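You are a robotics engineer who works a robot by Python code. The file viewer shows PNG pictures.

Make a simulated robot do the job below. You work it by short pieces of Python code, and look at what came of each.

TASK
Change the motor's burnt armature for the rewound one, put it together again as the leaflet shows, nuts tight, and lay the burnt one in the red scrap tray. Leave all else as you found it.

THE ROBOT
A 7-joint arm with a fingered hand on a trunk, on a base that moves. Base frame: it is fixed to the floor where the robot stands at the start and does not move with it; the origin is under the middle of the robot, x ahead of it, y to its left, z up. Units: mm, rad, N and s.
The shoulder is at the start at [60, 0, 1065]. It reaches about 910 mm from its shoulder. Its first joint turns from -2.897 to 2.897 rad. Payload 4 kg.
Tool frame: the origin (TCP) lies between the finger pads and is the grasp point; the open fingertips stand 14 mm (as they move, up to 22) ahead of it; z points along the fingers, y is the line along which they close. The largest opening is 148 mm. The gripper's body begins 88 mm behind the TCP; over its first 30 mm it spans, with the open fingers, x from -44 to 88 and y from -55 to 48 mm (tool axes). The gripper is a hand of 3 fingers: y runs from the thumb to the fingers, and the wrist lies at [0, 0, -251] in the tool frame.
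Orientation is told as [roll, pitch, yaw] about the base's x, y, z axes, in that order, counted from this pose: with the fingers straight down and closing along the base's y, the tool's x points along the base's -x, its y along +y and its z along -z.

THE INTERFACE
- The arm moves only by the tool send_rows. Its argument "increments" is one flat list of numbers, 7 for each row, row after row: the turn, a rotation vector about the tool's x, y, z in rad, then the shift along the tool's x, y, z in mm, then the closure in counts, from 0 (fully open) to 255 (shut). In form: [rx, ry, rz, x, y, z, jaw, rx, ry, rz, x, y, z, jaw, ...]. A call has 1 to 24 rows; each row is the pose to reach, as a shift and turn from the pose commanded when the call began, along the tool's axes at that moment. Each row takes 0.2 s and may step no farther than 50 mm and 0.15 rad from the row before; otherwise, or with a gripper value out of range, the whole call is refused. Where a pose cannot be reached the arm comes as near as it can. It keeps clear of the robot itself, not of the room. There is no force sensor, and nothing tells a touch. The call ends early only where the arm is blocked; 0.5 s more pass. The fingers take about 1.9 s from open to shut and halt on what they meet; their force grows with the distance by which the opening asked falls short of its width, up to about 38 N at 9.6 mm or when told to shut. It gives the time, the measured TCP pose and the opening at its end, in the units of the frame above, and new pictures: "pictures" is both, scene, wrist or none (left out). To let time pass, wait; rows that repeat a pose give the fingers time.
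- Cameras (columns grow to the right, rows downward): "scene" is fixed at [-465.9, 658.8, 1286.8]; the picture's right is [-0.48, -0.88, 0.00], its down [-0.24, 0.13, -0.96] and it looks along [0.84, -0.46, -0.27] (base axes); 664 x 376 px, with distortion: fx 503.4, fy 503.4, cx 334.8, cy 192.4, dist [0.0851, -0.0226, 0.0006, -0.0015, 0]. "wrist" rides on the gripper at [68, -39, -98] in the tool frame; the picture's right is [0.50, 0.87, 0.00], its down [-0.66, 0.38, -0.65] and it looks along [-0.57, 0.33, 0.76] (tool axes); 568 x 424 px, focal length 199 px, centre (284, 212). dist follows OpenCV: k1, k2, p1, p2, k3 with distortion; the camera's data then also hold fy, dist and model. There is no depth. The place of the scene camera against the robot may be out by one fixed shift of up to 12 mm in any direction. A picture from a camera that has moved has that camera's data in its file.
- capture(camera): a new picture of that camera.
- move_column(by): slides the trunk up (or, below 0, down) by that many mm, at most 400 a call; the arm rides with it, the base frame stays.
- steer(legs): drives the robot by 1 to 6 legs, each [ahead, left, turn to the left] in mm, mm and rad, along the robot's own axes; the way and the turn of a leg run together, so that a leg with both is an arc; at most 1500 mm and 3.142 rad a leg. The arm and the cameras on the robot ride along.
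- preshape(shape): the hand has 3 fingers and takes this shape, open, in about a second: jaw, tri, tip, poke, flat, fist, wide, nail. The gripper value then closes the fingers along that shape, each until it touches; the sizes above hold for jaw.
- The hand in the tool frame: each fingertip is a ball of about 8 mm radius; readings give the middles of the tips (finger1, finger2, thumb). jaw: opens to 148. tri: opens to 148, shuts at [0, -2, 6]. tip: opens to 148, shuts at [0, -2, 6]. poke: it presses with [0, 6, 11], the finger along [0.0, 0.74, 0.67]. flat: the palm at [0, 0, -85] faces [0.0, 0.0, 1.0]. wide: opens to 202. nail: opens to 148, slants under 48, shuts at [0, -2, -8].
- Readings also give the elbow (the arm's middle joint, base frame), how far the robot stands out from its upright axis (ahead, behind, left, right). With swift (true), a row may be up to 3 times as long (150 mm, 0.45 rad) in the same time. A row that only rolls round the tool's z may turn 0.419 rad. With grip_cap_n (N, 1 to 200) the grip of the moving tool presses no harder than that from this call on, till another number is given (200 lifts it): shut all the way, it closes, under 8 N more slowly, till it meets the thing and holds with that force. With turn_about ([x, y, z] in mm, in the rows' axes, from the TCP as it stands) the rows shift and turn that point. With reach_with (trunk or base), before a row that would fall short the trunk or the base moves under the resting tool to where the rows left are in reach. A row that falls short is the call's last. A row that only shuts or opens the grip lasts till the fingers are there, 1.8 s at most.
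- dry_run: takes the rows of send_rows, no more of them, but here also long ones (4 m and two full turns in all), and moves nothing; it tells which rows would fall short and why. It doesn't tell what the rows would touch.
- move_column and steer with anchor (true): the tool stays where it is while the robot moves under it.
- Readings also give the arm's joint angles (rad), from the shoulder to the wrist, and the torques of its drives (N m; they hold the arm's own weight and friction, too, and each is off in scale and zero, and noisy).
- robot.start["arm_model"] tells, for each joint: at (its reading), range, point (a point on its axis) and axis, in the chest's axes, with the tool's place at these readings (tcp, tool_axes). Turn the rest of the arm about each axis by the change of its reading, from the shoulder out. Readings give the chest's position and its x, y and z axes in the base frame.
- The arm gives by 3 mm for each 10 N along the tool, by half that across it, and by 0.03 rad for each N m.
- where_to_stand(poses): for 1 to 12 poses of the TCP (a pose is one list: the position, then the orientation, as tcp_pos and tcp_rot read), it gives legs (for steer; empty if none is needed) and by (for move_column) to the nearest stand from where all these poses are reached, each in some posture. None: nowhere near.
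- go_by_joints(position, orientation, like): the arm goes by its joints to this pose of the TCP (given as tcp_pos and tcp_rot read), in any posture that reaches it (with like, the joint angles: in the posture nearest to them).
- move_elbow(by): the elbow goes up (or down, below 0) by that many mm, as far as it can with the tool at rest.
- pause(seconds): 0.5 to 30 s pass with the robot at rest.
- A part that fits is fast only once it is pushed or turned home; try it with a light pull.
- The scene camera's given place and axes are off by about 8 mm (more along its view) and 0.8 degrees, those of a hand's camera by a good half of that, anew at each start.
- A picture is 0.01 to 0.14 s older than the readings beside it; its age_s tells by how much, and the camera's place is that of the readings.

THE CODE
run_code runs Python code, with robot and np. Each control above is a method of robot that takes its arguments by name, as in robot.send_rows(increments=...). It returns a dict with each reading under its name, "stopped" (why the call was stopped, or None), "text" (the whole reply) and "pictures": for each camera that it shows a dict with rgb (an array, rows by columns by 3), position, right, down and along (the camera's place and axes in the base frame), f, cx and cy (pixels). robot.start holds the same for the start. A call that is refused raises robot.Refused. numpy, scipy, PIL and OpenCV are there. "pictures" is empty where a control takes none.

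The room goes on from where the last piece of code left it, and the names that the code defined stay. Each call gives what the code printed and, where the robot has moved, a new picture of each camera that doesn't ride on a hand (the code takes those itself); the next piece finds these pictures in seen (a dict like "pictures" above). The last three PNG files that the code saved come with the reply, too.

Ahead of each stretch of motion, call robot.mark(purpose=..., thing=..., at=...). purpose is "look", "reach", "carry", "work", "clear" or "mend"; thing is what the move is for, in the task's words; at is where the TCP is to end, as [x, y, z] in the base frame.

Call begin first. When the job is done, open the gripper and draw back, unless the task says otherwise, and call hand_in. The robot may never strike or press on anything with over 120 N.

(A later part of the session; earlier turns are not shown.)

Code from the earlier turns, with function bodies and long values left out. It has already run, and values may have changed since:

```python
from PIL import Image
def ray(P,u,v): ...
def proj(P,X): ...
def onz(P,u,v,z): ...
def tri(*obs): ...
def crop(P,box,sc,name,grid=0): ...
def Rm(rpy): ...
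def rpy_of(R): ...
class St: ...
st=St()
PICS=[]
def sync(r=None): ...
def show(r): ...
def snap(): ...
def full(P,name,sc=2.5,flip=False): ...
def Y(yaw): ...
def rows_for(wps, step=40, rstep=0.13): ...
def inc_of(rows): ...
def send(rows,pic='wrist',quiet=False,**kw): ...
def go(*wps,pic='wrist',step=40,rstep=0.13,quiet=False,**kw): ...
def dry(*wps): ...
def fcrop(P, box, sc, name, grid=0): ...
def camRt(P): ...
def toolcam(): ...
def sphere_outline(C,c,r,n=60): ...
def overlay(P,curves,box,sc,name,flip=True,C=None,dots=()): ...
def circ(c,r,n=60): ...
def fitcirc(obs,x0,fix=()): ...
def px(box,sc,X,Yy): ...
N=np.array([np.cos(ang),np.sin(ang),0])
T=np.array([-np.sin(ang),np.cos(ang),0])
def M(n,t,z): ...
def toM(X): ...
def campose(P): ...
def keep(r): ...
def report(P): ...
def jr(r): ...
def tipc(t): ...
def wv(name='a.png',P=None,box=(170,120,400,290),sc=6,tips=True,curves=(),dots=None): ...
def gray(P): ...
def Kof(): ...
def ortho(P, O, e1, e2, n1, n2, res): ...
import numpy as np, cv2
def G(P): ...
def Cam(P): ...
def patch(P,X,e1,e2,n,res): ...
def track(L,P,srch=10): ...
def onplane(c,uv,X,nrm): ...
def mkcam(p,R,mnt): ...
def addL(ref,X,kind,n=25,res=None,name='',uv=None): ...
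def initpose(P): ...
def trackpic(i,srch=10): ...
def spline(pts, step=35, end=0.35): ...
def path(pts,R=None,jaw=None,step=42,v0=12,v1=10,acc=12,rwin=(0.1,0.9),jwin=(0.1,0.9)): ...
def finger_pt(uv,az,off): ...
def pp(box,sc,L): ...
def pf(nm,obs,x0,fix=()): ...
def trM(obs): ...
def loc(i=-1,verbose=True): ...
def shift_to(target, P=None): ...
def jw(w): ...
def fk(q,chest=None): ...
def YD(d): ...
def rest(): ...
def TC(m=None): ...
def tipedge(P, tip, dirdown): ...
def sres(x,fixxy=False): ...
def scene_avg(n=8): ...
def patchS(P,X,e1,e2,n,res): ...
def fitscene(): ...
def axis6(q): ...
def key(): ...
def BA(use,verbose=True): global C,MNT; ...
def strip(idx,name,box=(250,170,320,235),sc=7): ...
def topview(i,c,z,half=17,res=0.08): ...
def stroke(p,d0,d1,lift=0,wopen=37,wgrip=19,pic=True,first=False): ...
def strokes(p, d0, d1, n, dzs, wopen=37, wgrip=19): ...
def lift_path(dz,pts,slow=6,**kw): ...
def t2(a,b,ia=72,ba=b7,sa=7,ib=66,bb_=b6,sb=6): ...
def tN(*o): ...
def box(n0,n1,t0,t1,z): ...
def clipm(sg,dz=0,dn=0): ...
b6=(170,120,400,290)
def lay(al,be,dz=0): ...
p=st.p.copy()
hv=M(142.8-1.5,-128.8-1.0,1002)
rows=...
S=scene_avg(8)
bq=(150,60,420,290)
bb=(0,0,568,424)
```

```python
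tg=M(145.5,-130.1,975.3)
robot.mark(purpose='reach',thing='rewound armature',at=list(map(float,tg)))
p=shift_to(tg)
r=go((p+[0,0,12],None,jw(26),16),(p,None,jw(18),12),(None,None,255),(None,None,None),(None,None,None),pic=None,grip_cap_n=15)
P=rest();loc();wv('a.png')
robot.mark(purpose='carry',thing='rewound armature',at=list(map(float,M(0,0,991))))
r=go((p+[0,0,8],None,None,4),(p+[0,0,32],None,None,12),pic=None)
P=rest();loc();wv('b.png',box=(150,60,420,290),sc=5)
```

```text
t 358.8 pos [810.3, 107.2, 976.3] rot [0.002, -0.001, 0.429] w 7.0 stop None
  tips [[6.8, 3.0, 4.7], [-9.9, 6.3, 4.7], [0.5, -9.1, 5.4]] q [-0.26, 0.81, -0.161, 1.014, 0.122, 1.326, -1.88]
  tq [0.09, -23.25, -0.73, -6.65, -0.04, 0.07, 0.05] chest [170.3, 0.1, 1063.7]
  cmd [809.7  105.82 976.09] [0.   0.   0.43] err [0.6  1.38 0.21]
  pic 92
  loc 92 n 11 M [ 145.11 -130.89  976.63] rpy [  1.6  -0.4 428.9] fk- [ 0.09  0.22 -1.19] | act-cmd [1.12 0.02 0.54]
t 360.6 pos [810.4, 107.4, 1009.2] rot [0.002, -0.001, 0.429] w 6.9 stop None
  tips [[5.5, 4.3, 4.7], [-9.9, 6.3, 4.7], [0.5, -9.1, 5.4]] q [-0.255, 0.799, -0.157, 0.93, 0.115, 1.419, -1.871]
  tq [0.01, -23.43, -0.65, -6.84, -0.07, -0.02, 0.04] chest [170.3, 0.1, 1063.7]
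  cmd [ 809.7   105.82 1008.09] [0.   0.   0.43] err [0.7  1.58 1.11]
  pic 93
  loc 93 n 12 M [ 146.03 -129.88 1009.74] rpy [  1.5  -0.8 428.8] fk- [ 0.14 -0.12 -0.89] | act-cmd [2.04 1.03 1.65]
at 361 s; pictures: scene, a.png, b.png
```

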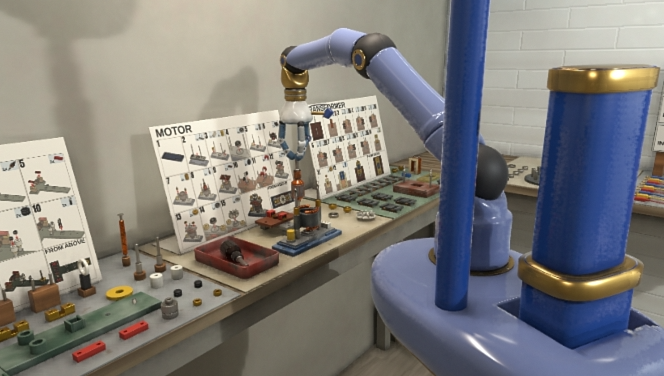

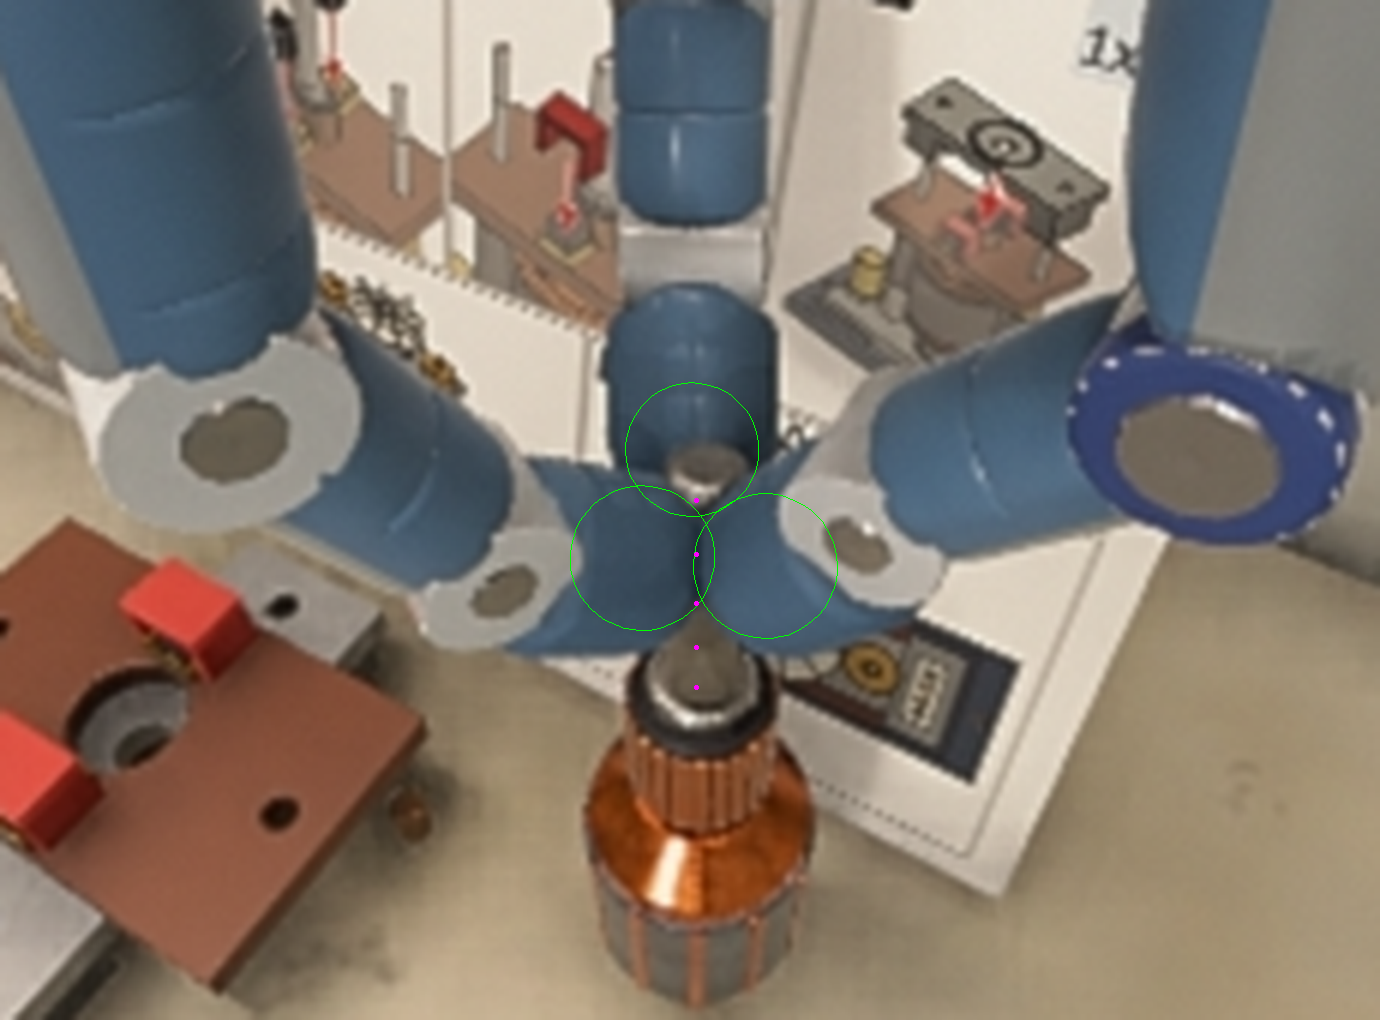

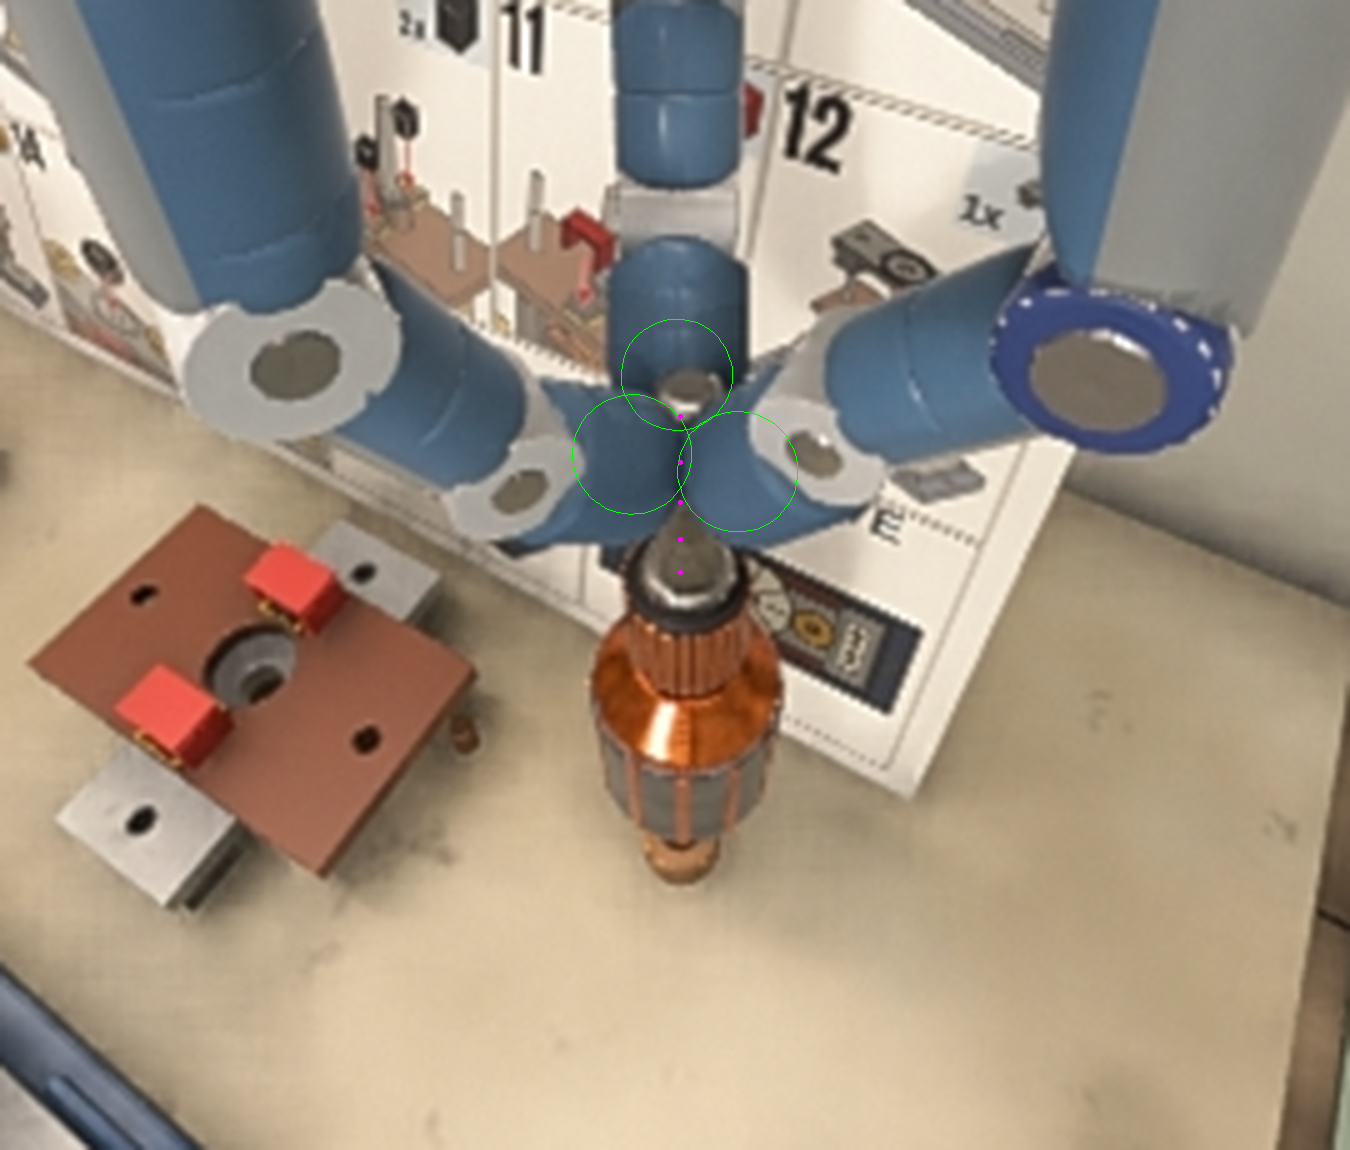

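```python
off=M(0,0,0)-M(1.5,0.8,0.6)
rows=path([M(135,-112,1065)+off,M(75,-45,1120)+off,M(18,-5,1122)+off,M(-0.5,0,1085)+off],step=35,v0=10,v1=5,acc=5)
r=send(rows,pic=None)
P=rest();loc();wv('b.png',box=(210,60,360,230),sc=7)
S=scene_avg(8);crop(S,(270,120,350,250),8,'a.png',grid=10)
```

```text
t 363.5 pos [624.3, 164.8, 1083.4] rot [0.002, -0.001, 0.429] w 6.9 stop None
  tips [[5.5, 4.3, 4.7], [-9.6, 4.7, 4.7], [0.5, -9.1, 5.4]] q [-0.527, 0.211, -0.155, 1.635, 0.035, 1.297, -1.635]
  tq [-0.07, -14.15, 0.01, -6.71, 0.04, 0.15, -0.01] chest [171.1, 1.0, 1065.6]
  cmd [ 622.7   163.02 1084.4 ] [0.   0.   0.43] err [ 1.6   1.78 -1.  ]
  pic 94
  loc 94 n 23 M [  -0.25    0.26 1083.9 ] rpy [  1.2  -1.2 429.1] fk- [0.13 0.2  0.38] | act-cmd [ 1.75  1.06 -0.5 ]
at 363 s; pictures: scene, b.png, a.png
```

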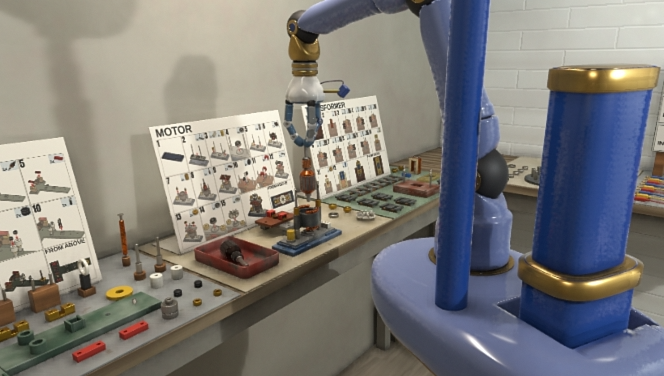

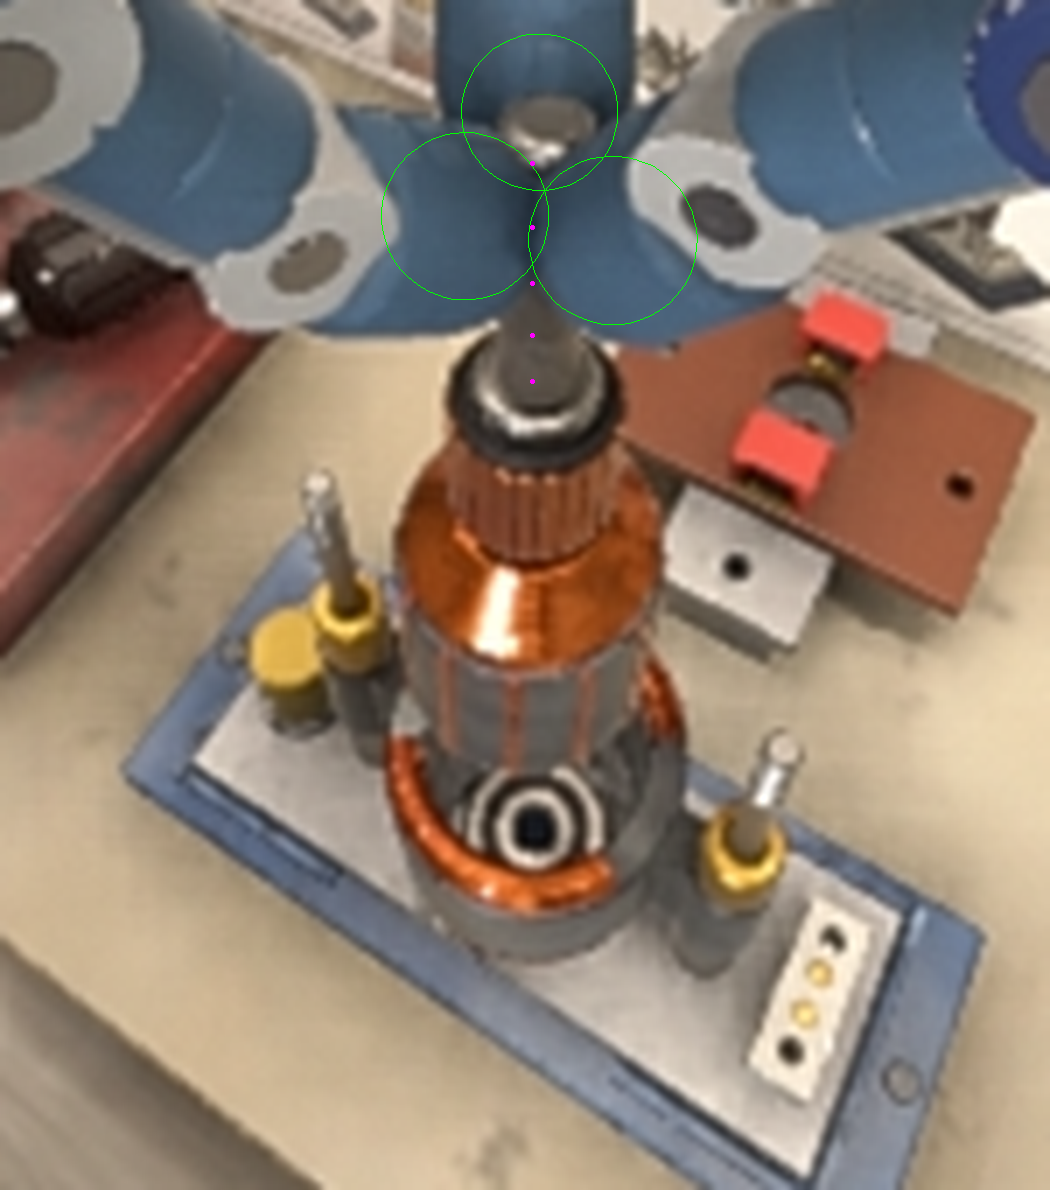

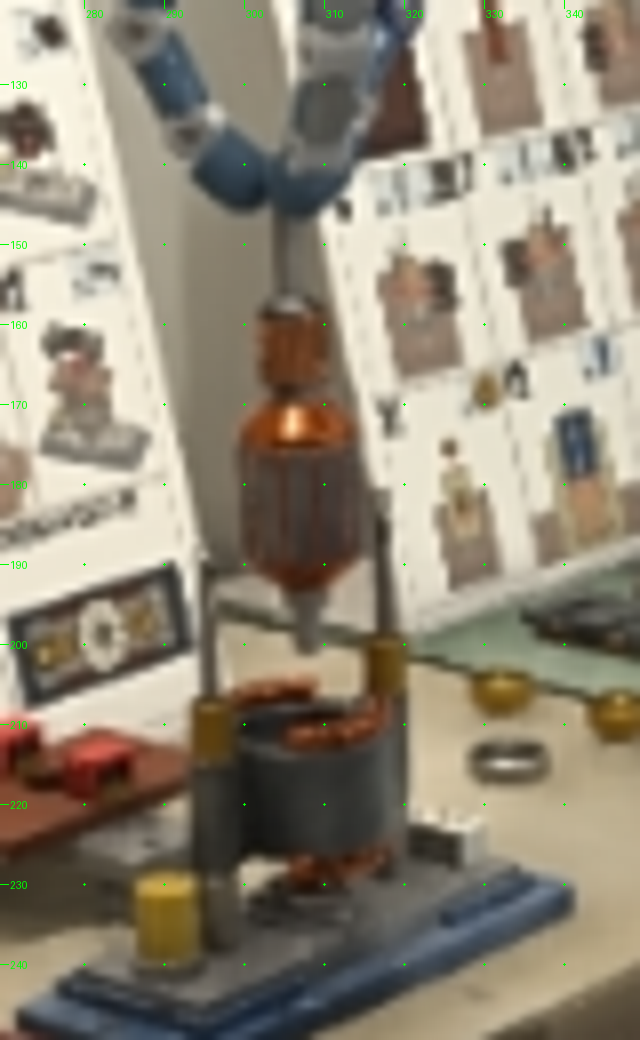

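```python
import time
ims=[PICS[94]['rgb']]
for k in range(3):
    time.sleep(0.3);ims.append(robot.capture(camera='wrist')['pictures']['wrist']['rgb'])
Image.fromarray(np.hstack([np.rot90(i[90:200,255:315],2) for i in ims])).resize((240*6,110*6),Image.LANCZOS).save('a.png')
print(robot.capture(camera='wrist')['text'][:200])
```

```text
taken
at 363 s; pictures: a.png
```

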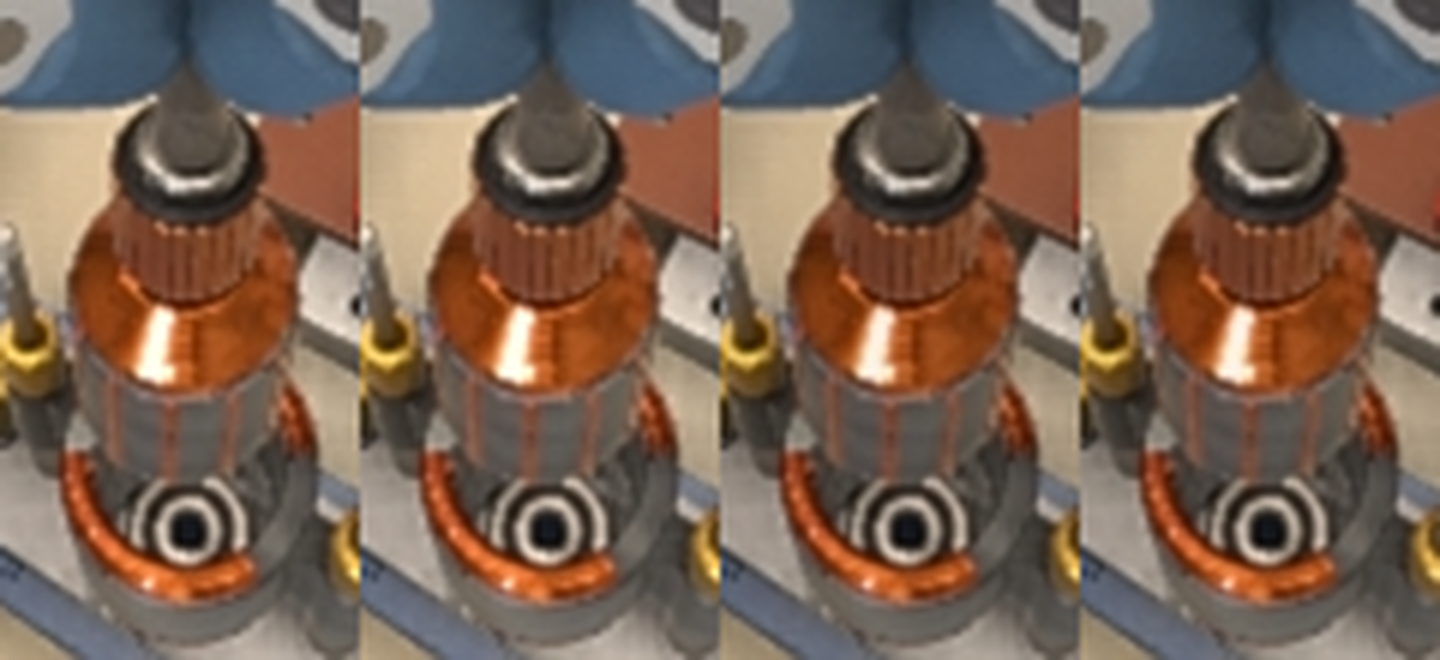

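```python
r=robot.pause(seconds=1.0);keep(r)
P=rest();loc()
ims=[PICS[94]['rgb'],P['rgb'],PICS[93]['rgb'],PICS[86]['rgb']]
Image.fromarray(np.hstack([np.rot90(i[90:200,255:315],2) for i in ims])).resize((240*6,110*6),Image.LANCZOS).save('a.png')
print(r['clock'])
```

```text
pic 95
  loc 95 n 23 M [  -0.07    0.15 1083.68] rpy [  1.5  -1.1 428.7] fk- [-0.04 -0.05  0.62] | act-cmd [ 1.93  0.95 -0.72]
364.5
at 364 s; pictures: scene, a.png
```

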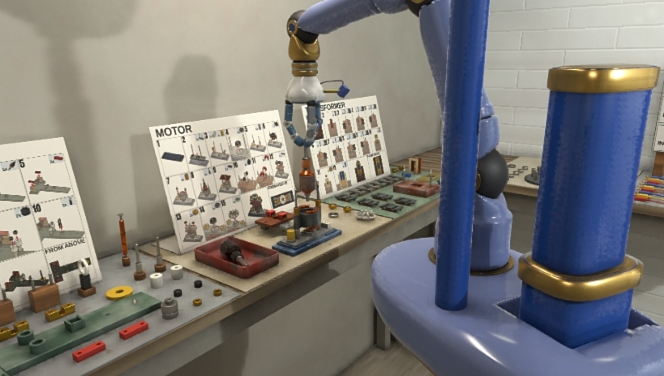

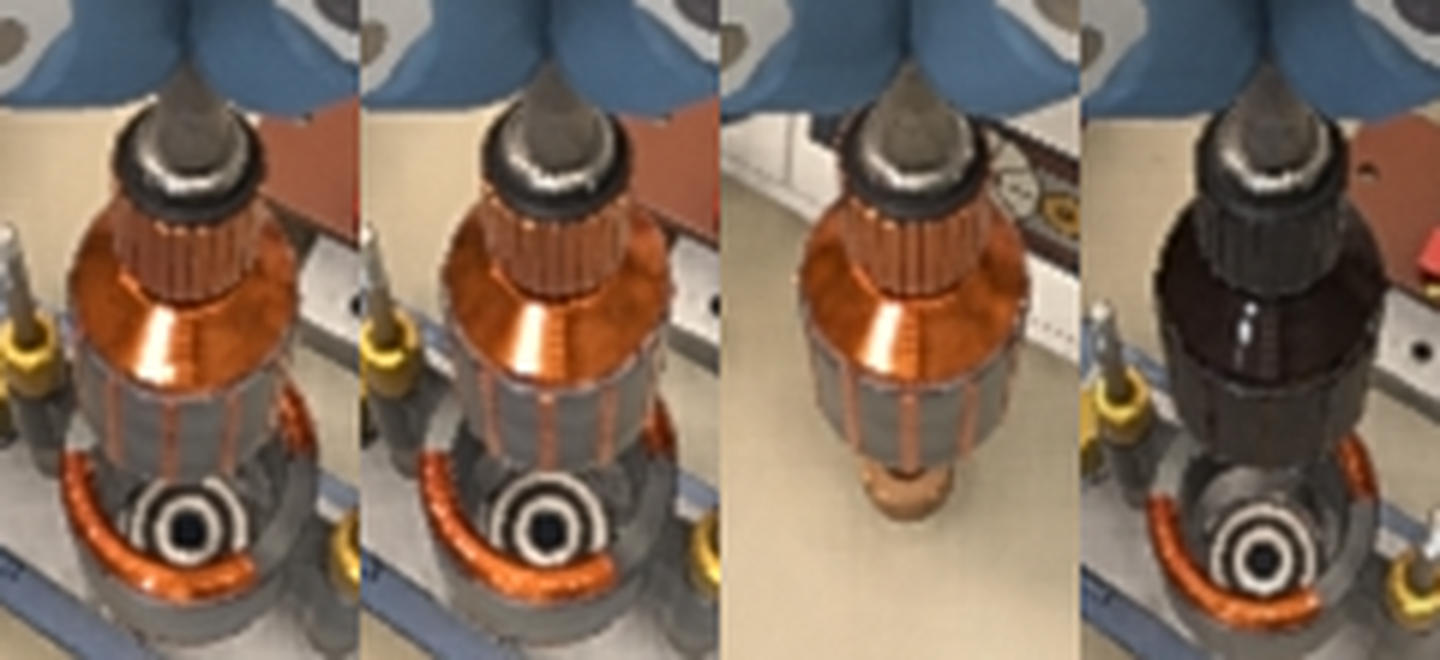

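```python
p=shift_to(M(-0.9,0.6,1030))
r=go((p+[0,0,24],None,None,10),(p,None,None,6),(None,None,None),(None,None,None),pic=None)
P=rest();loc();wv('b.png',box=(230,80,340,230),sc=8,tips=False)
S=scene_avg(8);crop(S,(280,150,340,250),10,'a.png',grid=10)
```

```text
t 366.8 pos [623.0, 165.3, 1031.6] rot [0.002, -0.001, 0.429] w 6.7 stop None
  tips [[5.5, 4.3, 4.7], [-10.0, 6.0, 5.3], [0.5, -9.1, 5.4]] q [-0.52, 0.244, -0.145, 1.754, 0.04, 1.145, -1.637]
  tq [0.11, -14.99, -0.06, -6.33, -0.05, 0.0, 0.01] chest [171.0, 1.0, 1065.6]
  cmd [ 621.76  163.08 1030.72] [0.   0.   0.43] err [1.24 2.22 0.88]
  pic 96
  loc 96 n 23 M [  -1.12    1.27 1032.13] rpy [  1.5   0.1 428.7] fk- [ 0.03 -0.19  0.45] | act-cmd [1.71 1.62 1.41]
at 367 s; pictures: scene, b.png, a.png
```

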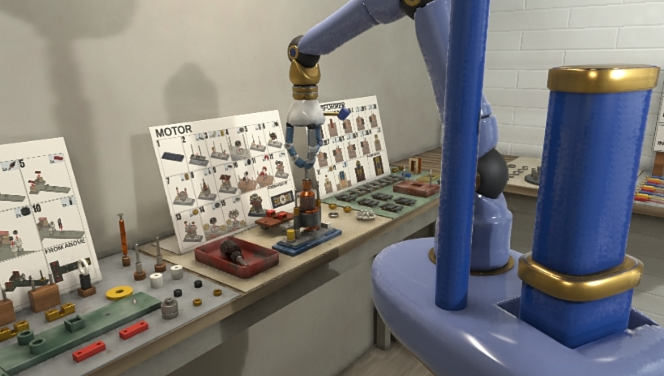

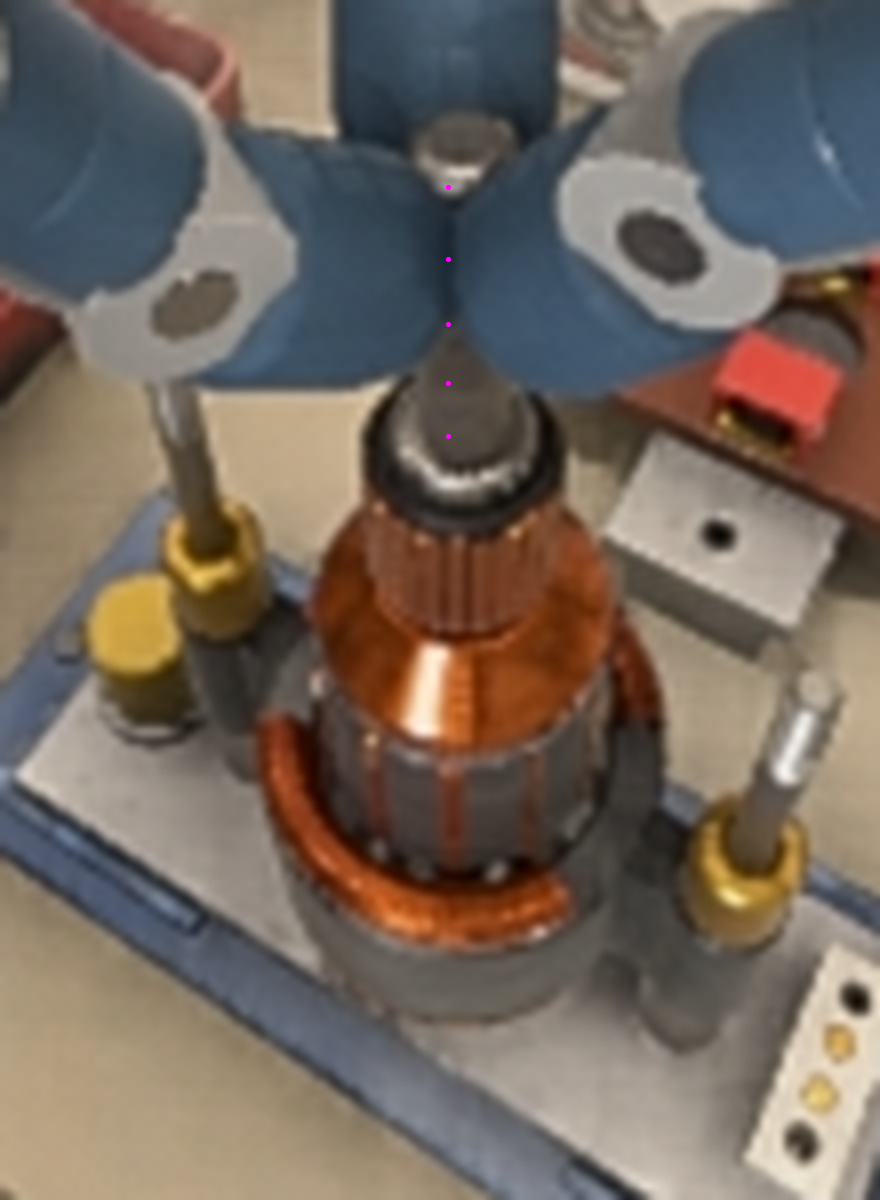

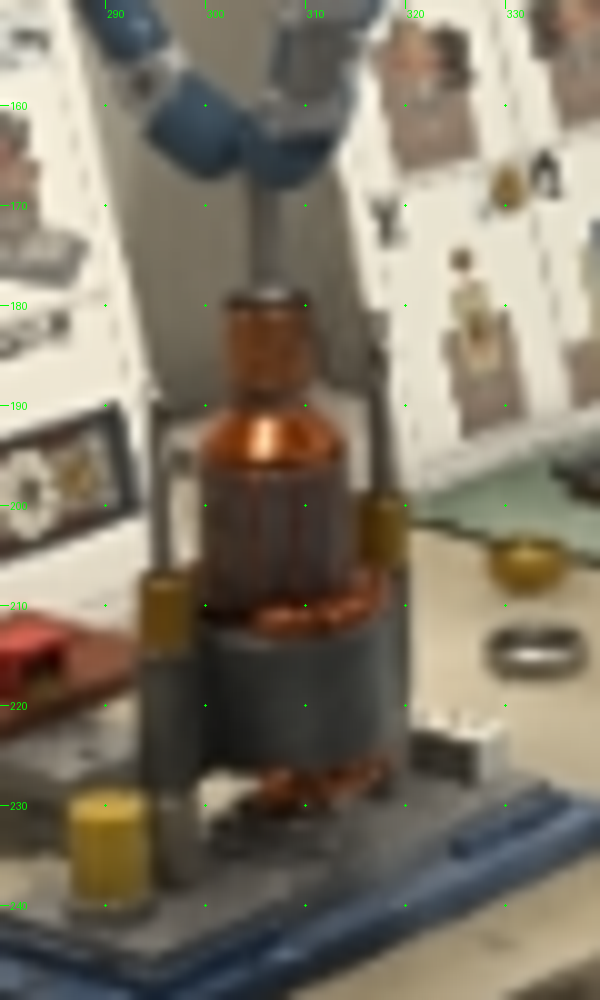

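```python
p=shift_to(M(-0.9,0.7,1009))
r=go((p,None,None,6),(None,None,None),pic=None)
r=go((p+[0,0,-8],None,None,2),pic=None)
P=rest();loc();wv('b.png',box=(230,80,340,230),sc=8,tips=False)
S=scene_avg(8);crop(S,(280,150,340,250),10,'a.png',grid=10)
```

```text
t 368.3 pos [623.8, 164.8, 1008.1] rot [0.002, -0.001, 0.429] w 6.7 stop None
  tips [[5.5, 4.3, 4.7], [-10.0, 6.0, 5.3], [0.5, -9.1, 5.4]] q [-0.513, 0.269, -0.141, 1.798, 0.045, 1.077, -1.644]
  tq [0.03, -14.96, -0.38, -6.51, -0.04, 0.08, 0.04] chest [171.0, 1.0, 1065.6]
  cmd [ 622.2   162.65 1007.59] [0.   0.   0.43] err [1.6  2.15 0.51]
t 369.6 pos [623.9, 164.4, 1000.0] rot [0.002, -0.001, 0.429] w 6.7 stop None
  tips [[5.5, 4.3, 4.7], [-10.0, 6.0, 5.3], [0.5, -9.1, 5.4]] q [-0.511, 0.279, -0.14, 1.812, 0.045, 1.054, -1.644]
  tq [0.11, -15.24, -0.05, -5.9, -0.05, -0.02, 0.05] chest [171.0, 1.0, 1065.6]
  cmd [622.2  162.65 999.59] [0.   0.   0.43] err [1.7  1.75 0.41]
  pic 97
  loc 97 n 22 M [  -1.16    0.4  1000.01] rpy [  1.7  -0.4 429.5] fk- [-0.04 -1.24  0.04] | act-cmd [1.45 1.32 0.42]
at 370 s; pictures: scene, b.png, a.png
```

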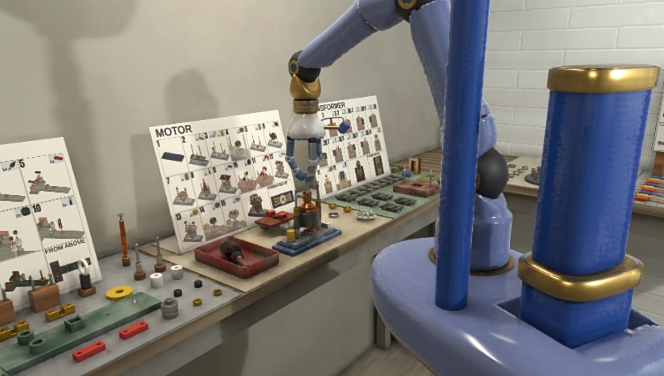

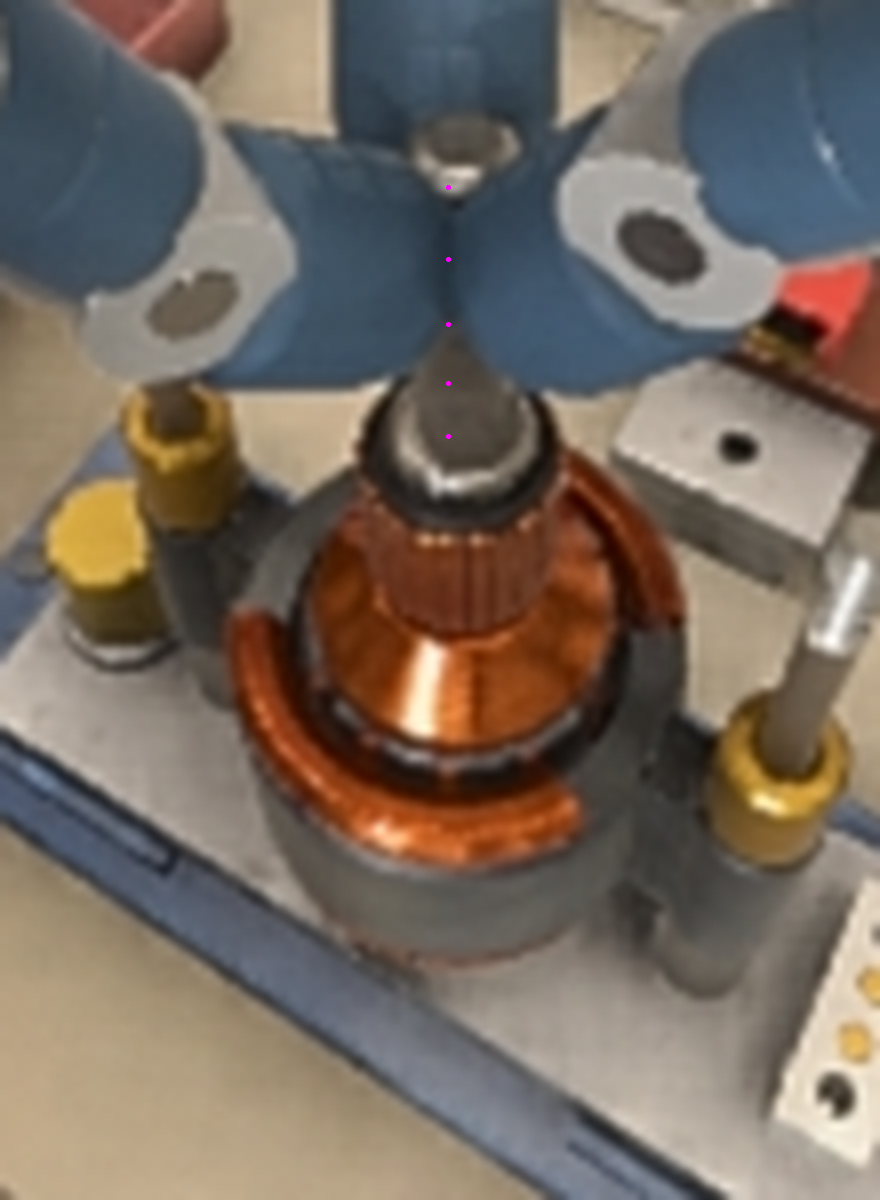

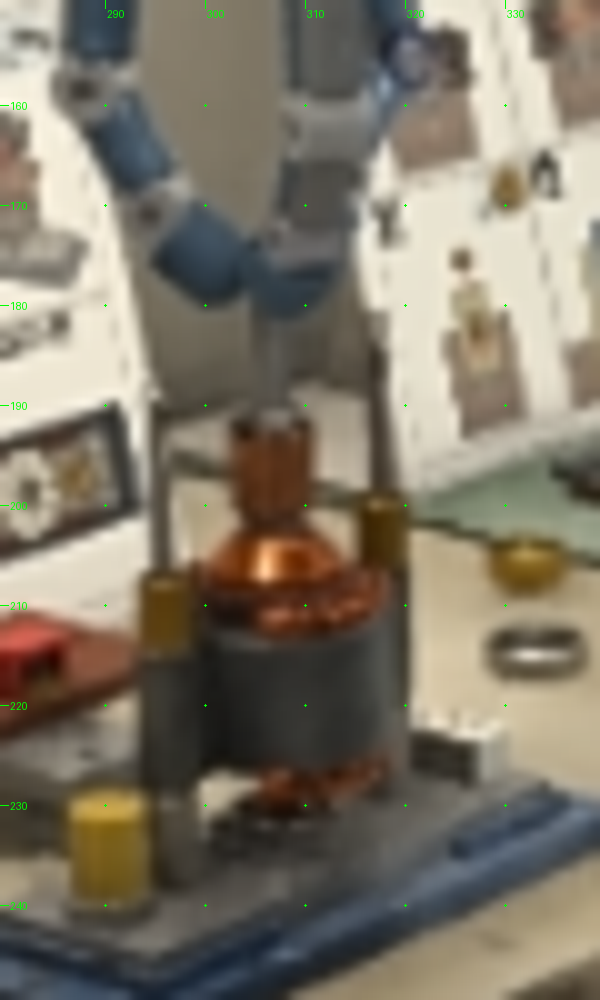

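```python
p=st.p.copy()
r=go((p+[0,0,-6],None,None,2),pic=None)
P=rest();loc()
r=go((p+[0,0,-10.5],None,None,1.5),pic=None)
P=rest();loc()
ims=[PICS[84]['rgb'],P['rgb']]
Image.fromarray(np.hstack([np.rot90(i[100:230,235:335],2) for i in ims])).resize((200*7,130*7),Image.LANCZOS).save('a.png')
```

```text
t 370.7 pos [624.9, 164.0, 994.7] rot [0.002, -0.001, 0.429] w 6.8 stop None
  tips [[5.5, 4.3, 4.7], [-10.0, 6.0, 5.3], [0.5, -9.1, 5.4]] q [-0.51, 0.284, -0.138, 1.822, 0.047, 1.037, -1.646]
  tq [-0.08, -15.63, -0.21, -5.99, -0.03, 0.04, -0.03] chest [171.0, 1.0, 1065.6]
  cmd [622.2  162.65 993.59] [0.   0.   0.43] err [2.7  1.35 1.11]
  pic 98
  loc 98 n 20 M [ -0.98  -0.06 994.48] rpy [  2.2  -0.7 429.3] fk- [-0.07 -0.18  0.45] | act-cmd [1.62 0.86 0.9 ]
t 371.8 pos [622.5, 164.7, 991.3] rot [0.002, -0.002, 0.429] w 6.4 stop None
  tips [[5.5, 4.3, 4.7], [-10.0, 6.0, 5.3], [0.5, -9.1, 5.4]] q [-0.51, 0.286, -0.136, 1.827, 0.047, 1.028, -1.644]
  tq [-0.04, -11.58, 0.12, -4.61, 0.02, 0.12, 0.03] chest [170.7, 0.9, 1065.7]
  cmd [622.2  162.65 989.09] [0.   0.   0.43] err [0.3  2.05 2.21]
  pic 99
  loc 99 n 20 M [ -1.69   0.43 992.34] rpy [  1.6  -1.4 429. ] fk- [0.85 0.04 0.34] | act-cmd [0.91 1.36 3.25]
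at 372 s; pictures: scene, a.png
```

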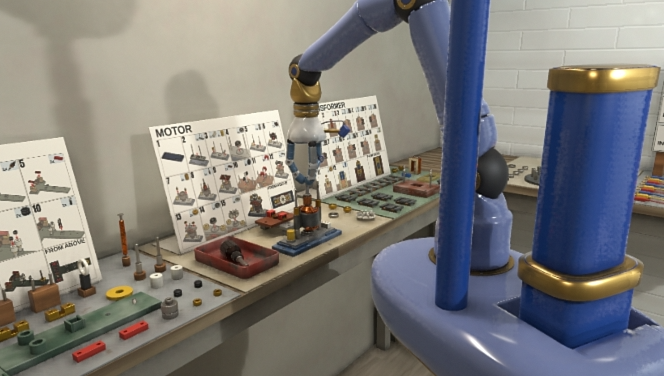

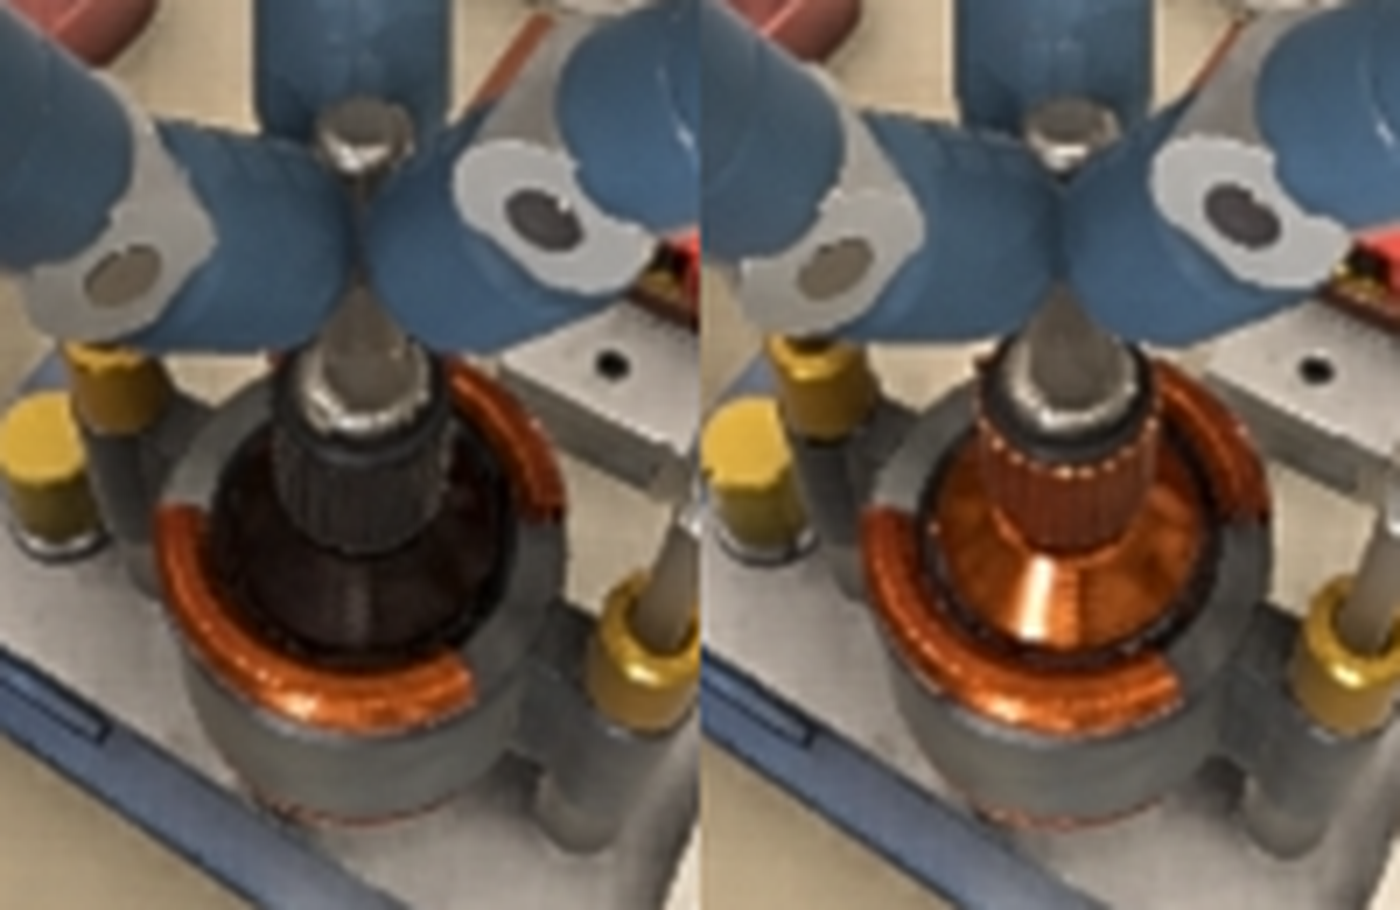

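```python
robot.mark(purpose='clear',thing='rewound armature',at=list(map(float,M(0,0,1015))))
p=st.p.copy()
r=go((p+[0,0,1.5],None,jw(16)),(p+[0,0,2.5],None,jw(30)),(p+[0,0,18],None,jw(36),9),pic=None)
P=rest();loc()
ims=[PICS[83]['rgb'],P['rgb']]
Image.fromarray(np.hstack([np.rot90(i[90:220,235:335],2) for i in ims])).resize((200*7,130*7),Image.LANCZOS).save('a.png')
for i in range(70,83): print(i,toM(PICS[i]['bp']) if 'bp' in PICS[i] else None, PICS[i]['tips'].round(0).tolist())
```

```text
t 373.1 pos [622.6, 163.8, 1007.3] rot [0.002, -0.002, 0.429] w 37.7 stop None
  tips [[20.4, 12.0, 5.3], [-23.0, 13.5, 5.8], [0.0, -26.0, 5.1]] q [-0.51, 0.267, -0.134, 1.803, 0.042, 1.073, -1.641]
  tq [-0.14, -13.13, 0.01, -5.57, 0.01, 0.11, 0.04] chest [170.8, 0.9, 1065.6]
  cmd [ 622.2   162.65 1007.09] [0.   0.   0.43] err [0.4  1.15 0.21]
  pic 100
  loc 100 n 21 M [  -2.13    0.39 1007.53] rpy [  1.2  -1.2 429.1] fk- [0.32 0.58 0.22] | act-cmd [0.47 1.31 0.44]
70 [118.92 -13.71 853.  ] [[25.0, 15.0, -8.0], [-27.0, 15.0, -8.0], [-0.0, -30.0, -8.0]]
71 None [[25.0, 15.0, -8.0], [-27.0, 15.0, -8.0], [-0.0, -30.0, -8.0]]
72 [   1.28   -0.65 1020.6 ] [[25.0, 15.0, -8.0], [-27.0, 15.0, -8.0], [-0.0, -30.0, -8.0]]
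73 [-13.14   0.65 961.14] [[51.0, 30.0, 6.0], [-52.0, 30.0, 8.0], [-1.0, -60.0, 6.0]]
74 [-11.46   0.28 942.58] [[39.0, 20.0, 6.0], [-42.0, 24.0, 6.0], [-0.0, -48.0, 6.0]]
75 [-11.31   0.22 944.4 ] [[35.0, 16.0, 5.0], [-41.0, 23.0, 6.0], [-1.0, -42.0, 5.0]]
76 [-12.38  -0.07 944.9 ] [[50.0, 28.0, 6.0], [-51.0, 29.0, 6.0], [0.0, -58.0, 6.0]]
77 [  0.27 -14.58 939.96] [[45.0, 26.0, 6.0], [-44.0, 26.0, 6.0], [-1.0, -53.0, 5.0]]
78 [  0.92 -15.91 939.1 ] [[36.0, 20.0, 6.0], [-36.0, 20.0, 6.0], [-0.0, -42.0, 6.0]]
79 [  1.03 -15.66 943.91] [[35.0, 21.0, 6.0], [-36.0, 20.0, 6.0], [-0.0, -41.0, 6.0]]
80 [119.99 -30.93 868.21] [[35.0, 21.0, 6.0], [-36.0, 21.0, 6.0], [-0.0, -41.0, 6.0]]
81 [119.29 -30.14 865.43] [[43.0, 26.0, 6.0], [-49.0, 27.0, 6.0], [0.0, -51.0, 5.0]]
82 [   0.65    0.4  1008.03] [[17.0, 10.0, 3.0], [-18.0, 10.0, 4.0], [-0.0, -21.0, 4.0]]
at 373 s; pictures: scene, a.png
```

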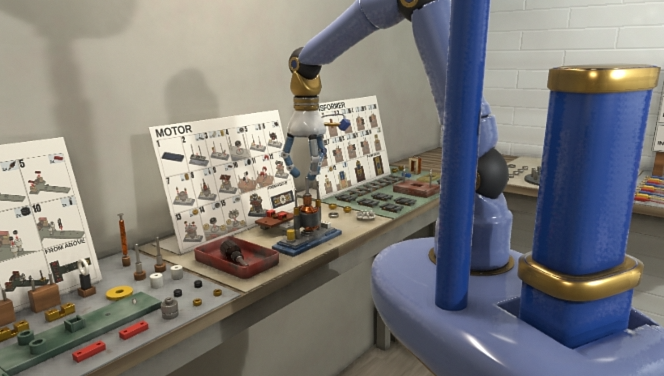

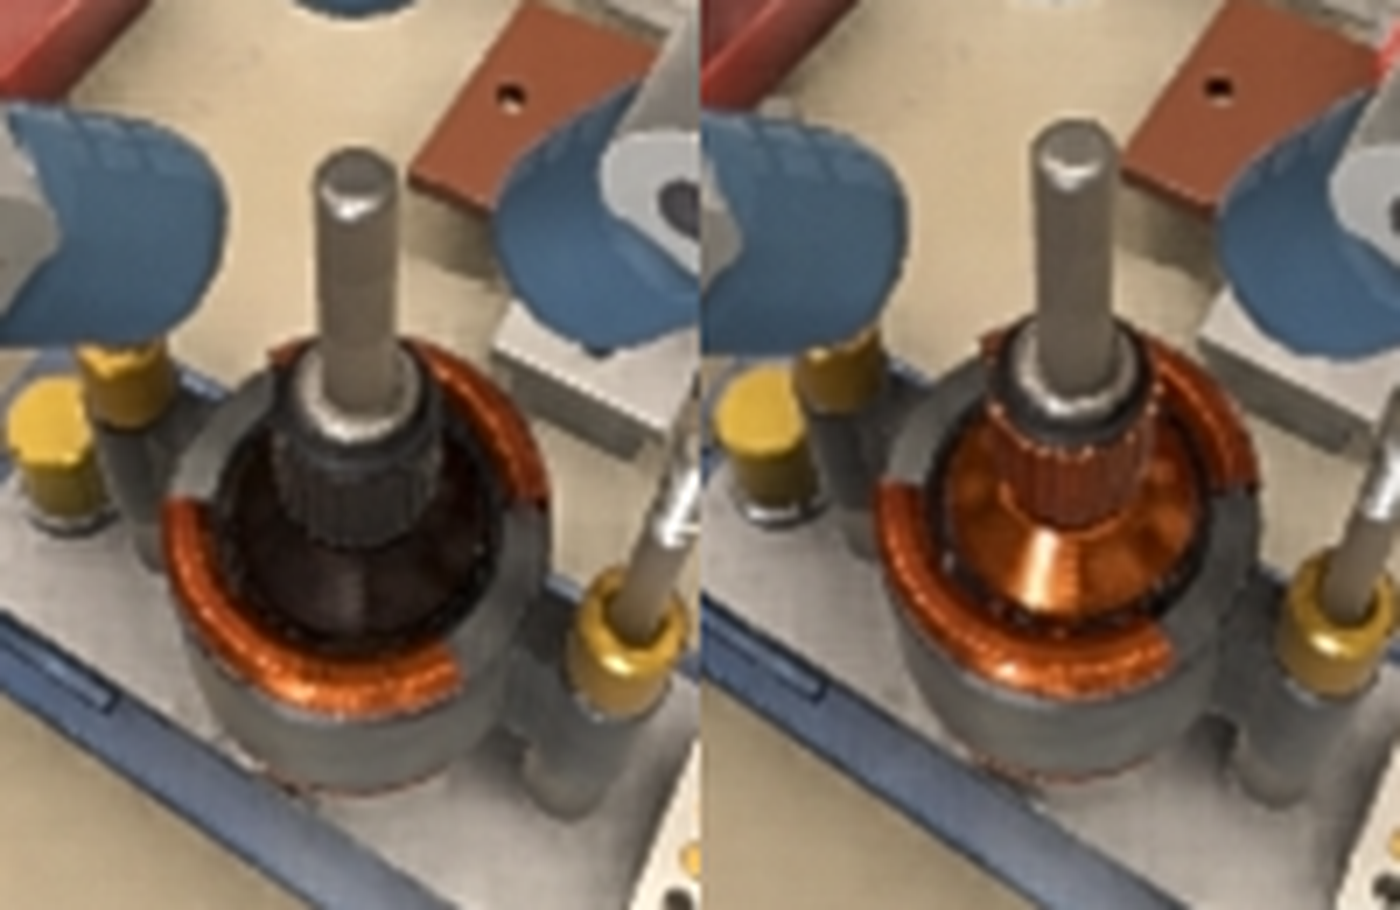

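```python
bx=(235,90,335,220)
for i,q,qc in [(83,(355,180),(358,462)),(100,(373,152),(372,447))]:
    print(i,toM(onz(PICS[i]['cam'],*px(bx,7,*q),996.2)),toM(onz(PICS[i]['cam'],*px(bx,7,*qc),952)))
def orth(i,c,z,hn,ht,res=0.2,grid=10):
    d=dict(PICS[i]['cam']);d['rgb']=PICS[i]['rgb'];W=int(2*ht/res);H=int(2*hn/res)
    im=np.array(ortho(d,M(c[0]+hn,c[1]+ht,z),-T,-N,W,H,res)).copy().astype(np.uint8)
    g=int(grid/res)
    for y in range(int(hn/res)%g,H,g):
        for x in range(int(ht/res)%g,W,g): im[max(y-1,0):y+1,max(x-1,0):x+1]=(0,255,0)
    im[int(hn/res),::3]=(0,255,255);im[::3,int(ht/res)]=(0,255,255)
    return im
ims=[orth(i,(119.5,-14),862.6,60,60) for i in (93,92,94,81)]
Image.fromarray(np.vstack([np.hstack(ims[:2]),np.hstack(ims[2:])])).save('a.png')
wv('b.png',P=PICS[78],box=(130,90,440,300),sc=4.5)
wv('c.png',P=PICS[80],box=(130,90,440,300),sc=4.5)
```

```text
83 [ -0.8   -0.14 996.2 ] [ -9.07  -5.28 952.  ]
100 [  0.08  -0.14 996.2 ] [ -9.4   -5.73 952.  ]
at 373 s; pictures: a.png, b.png, c.png
```

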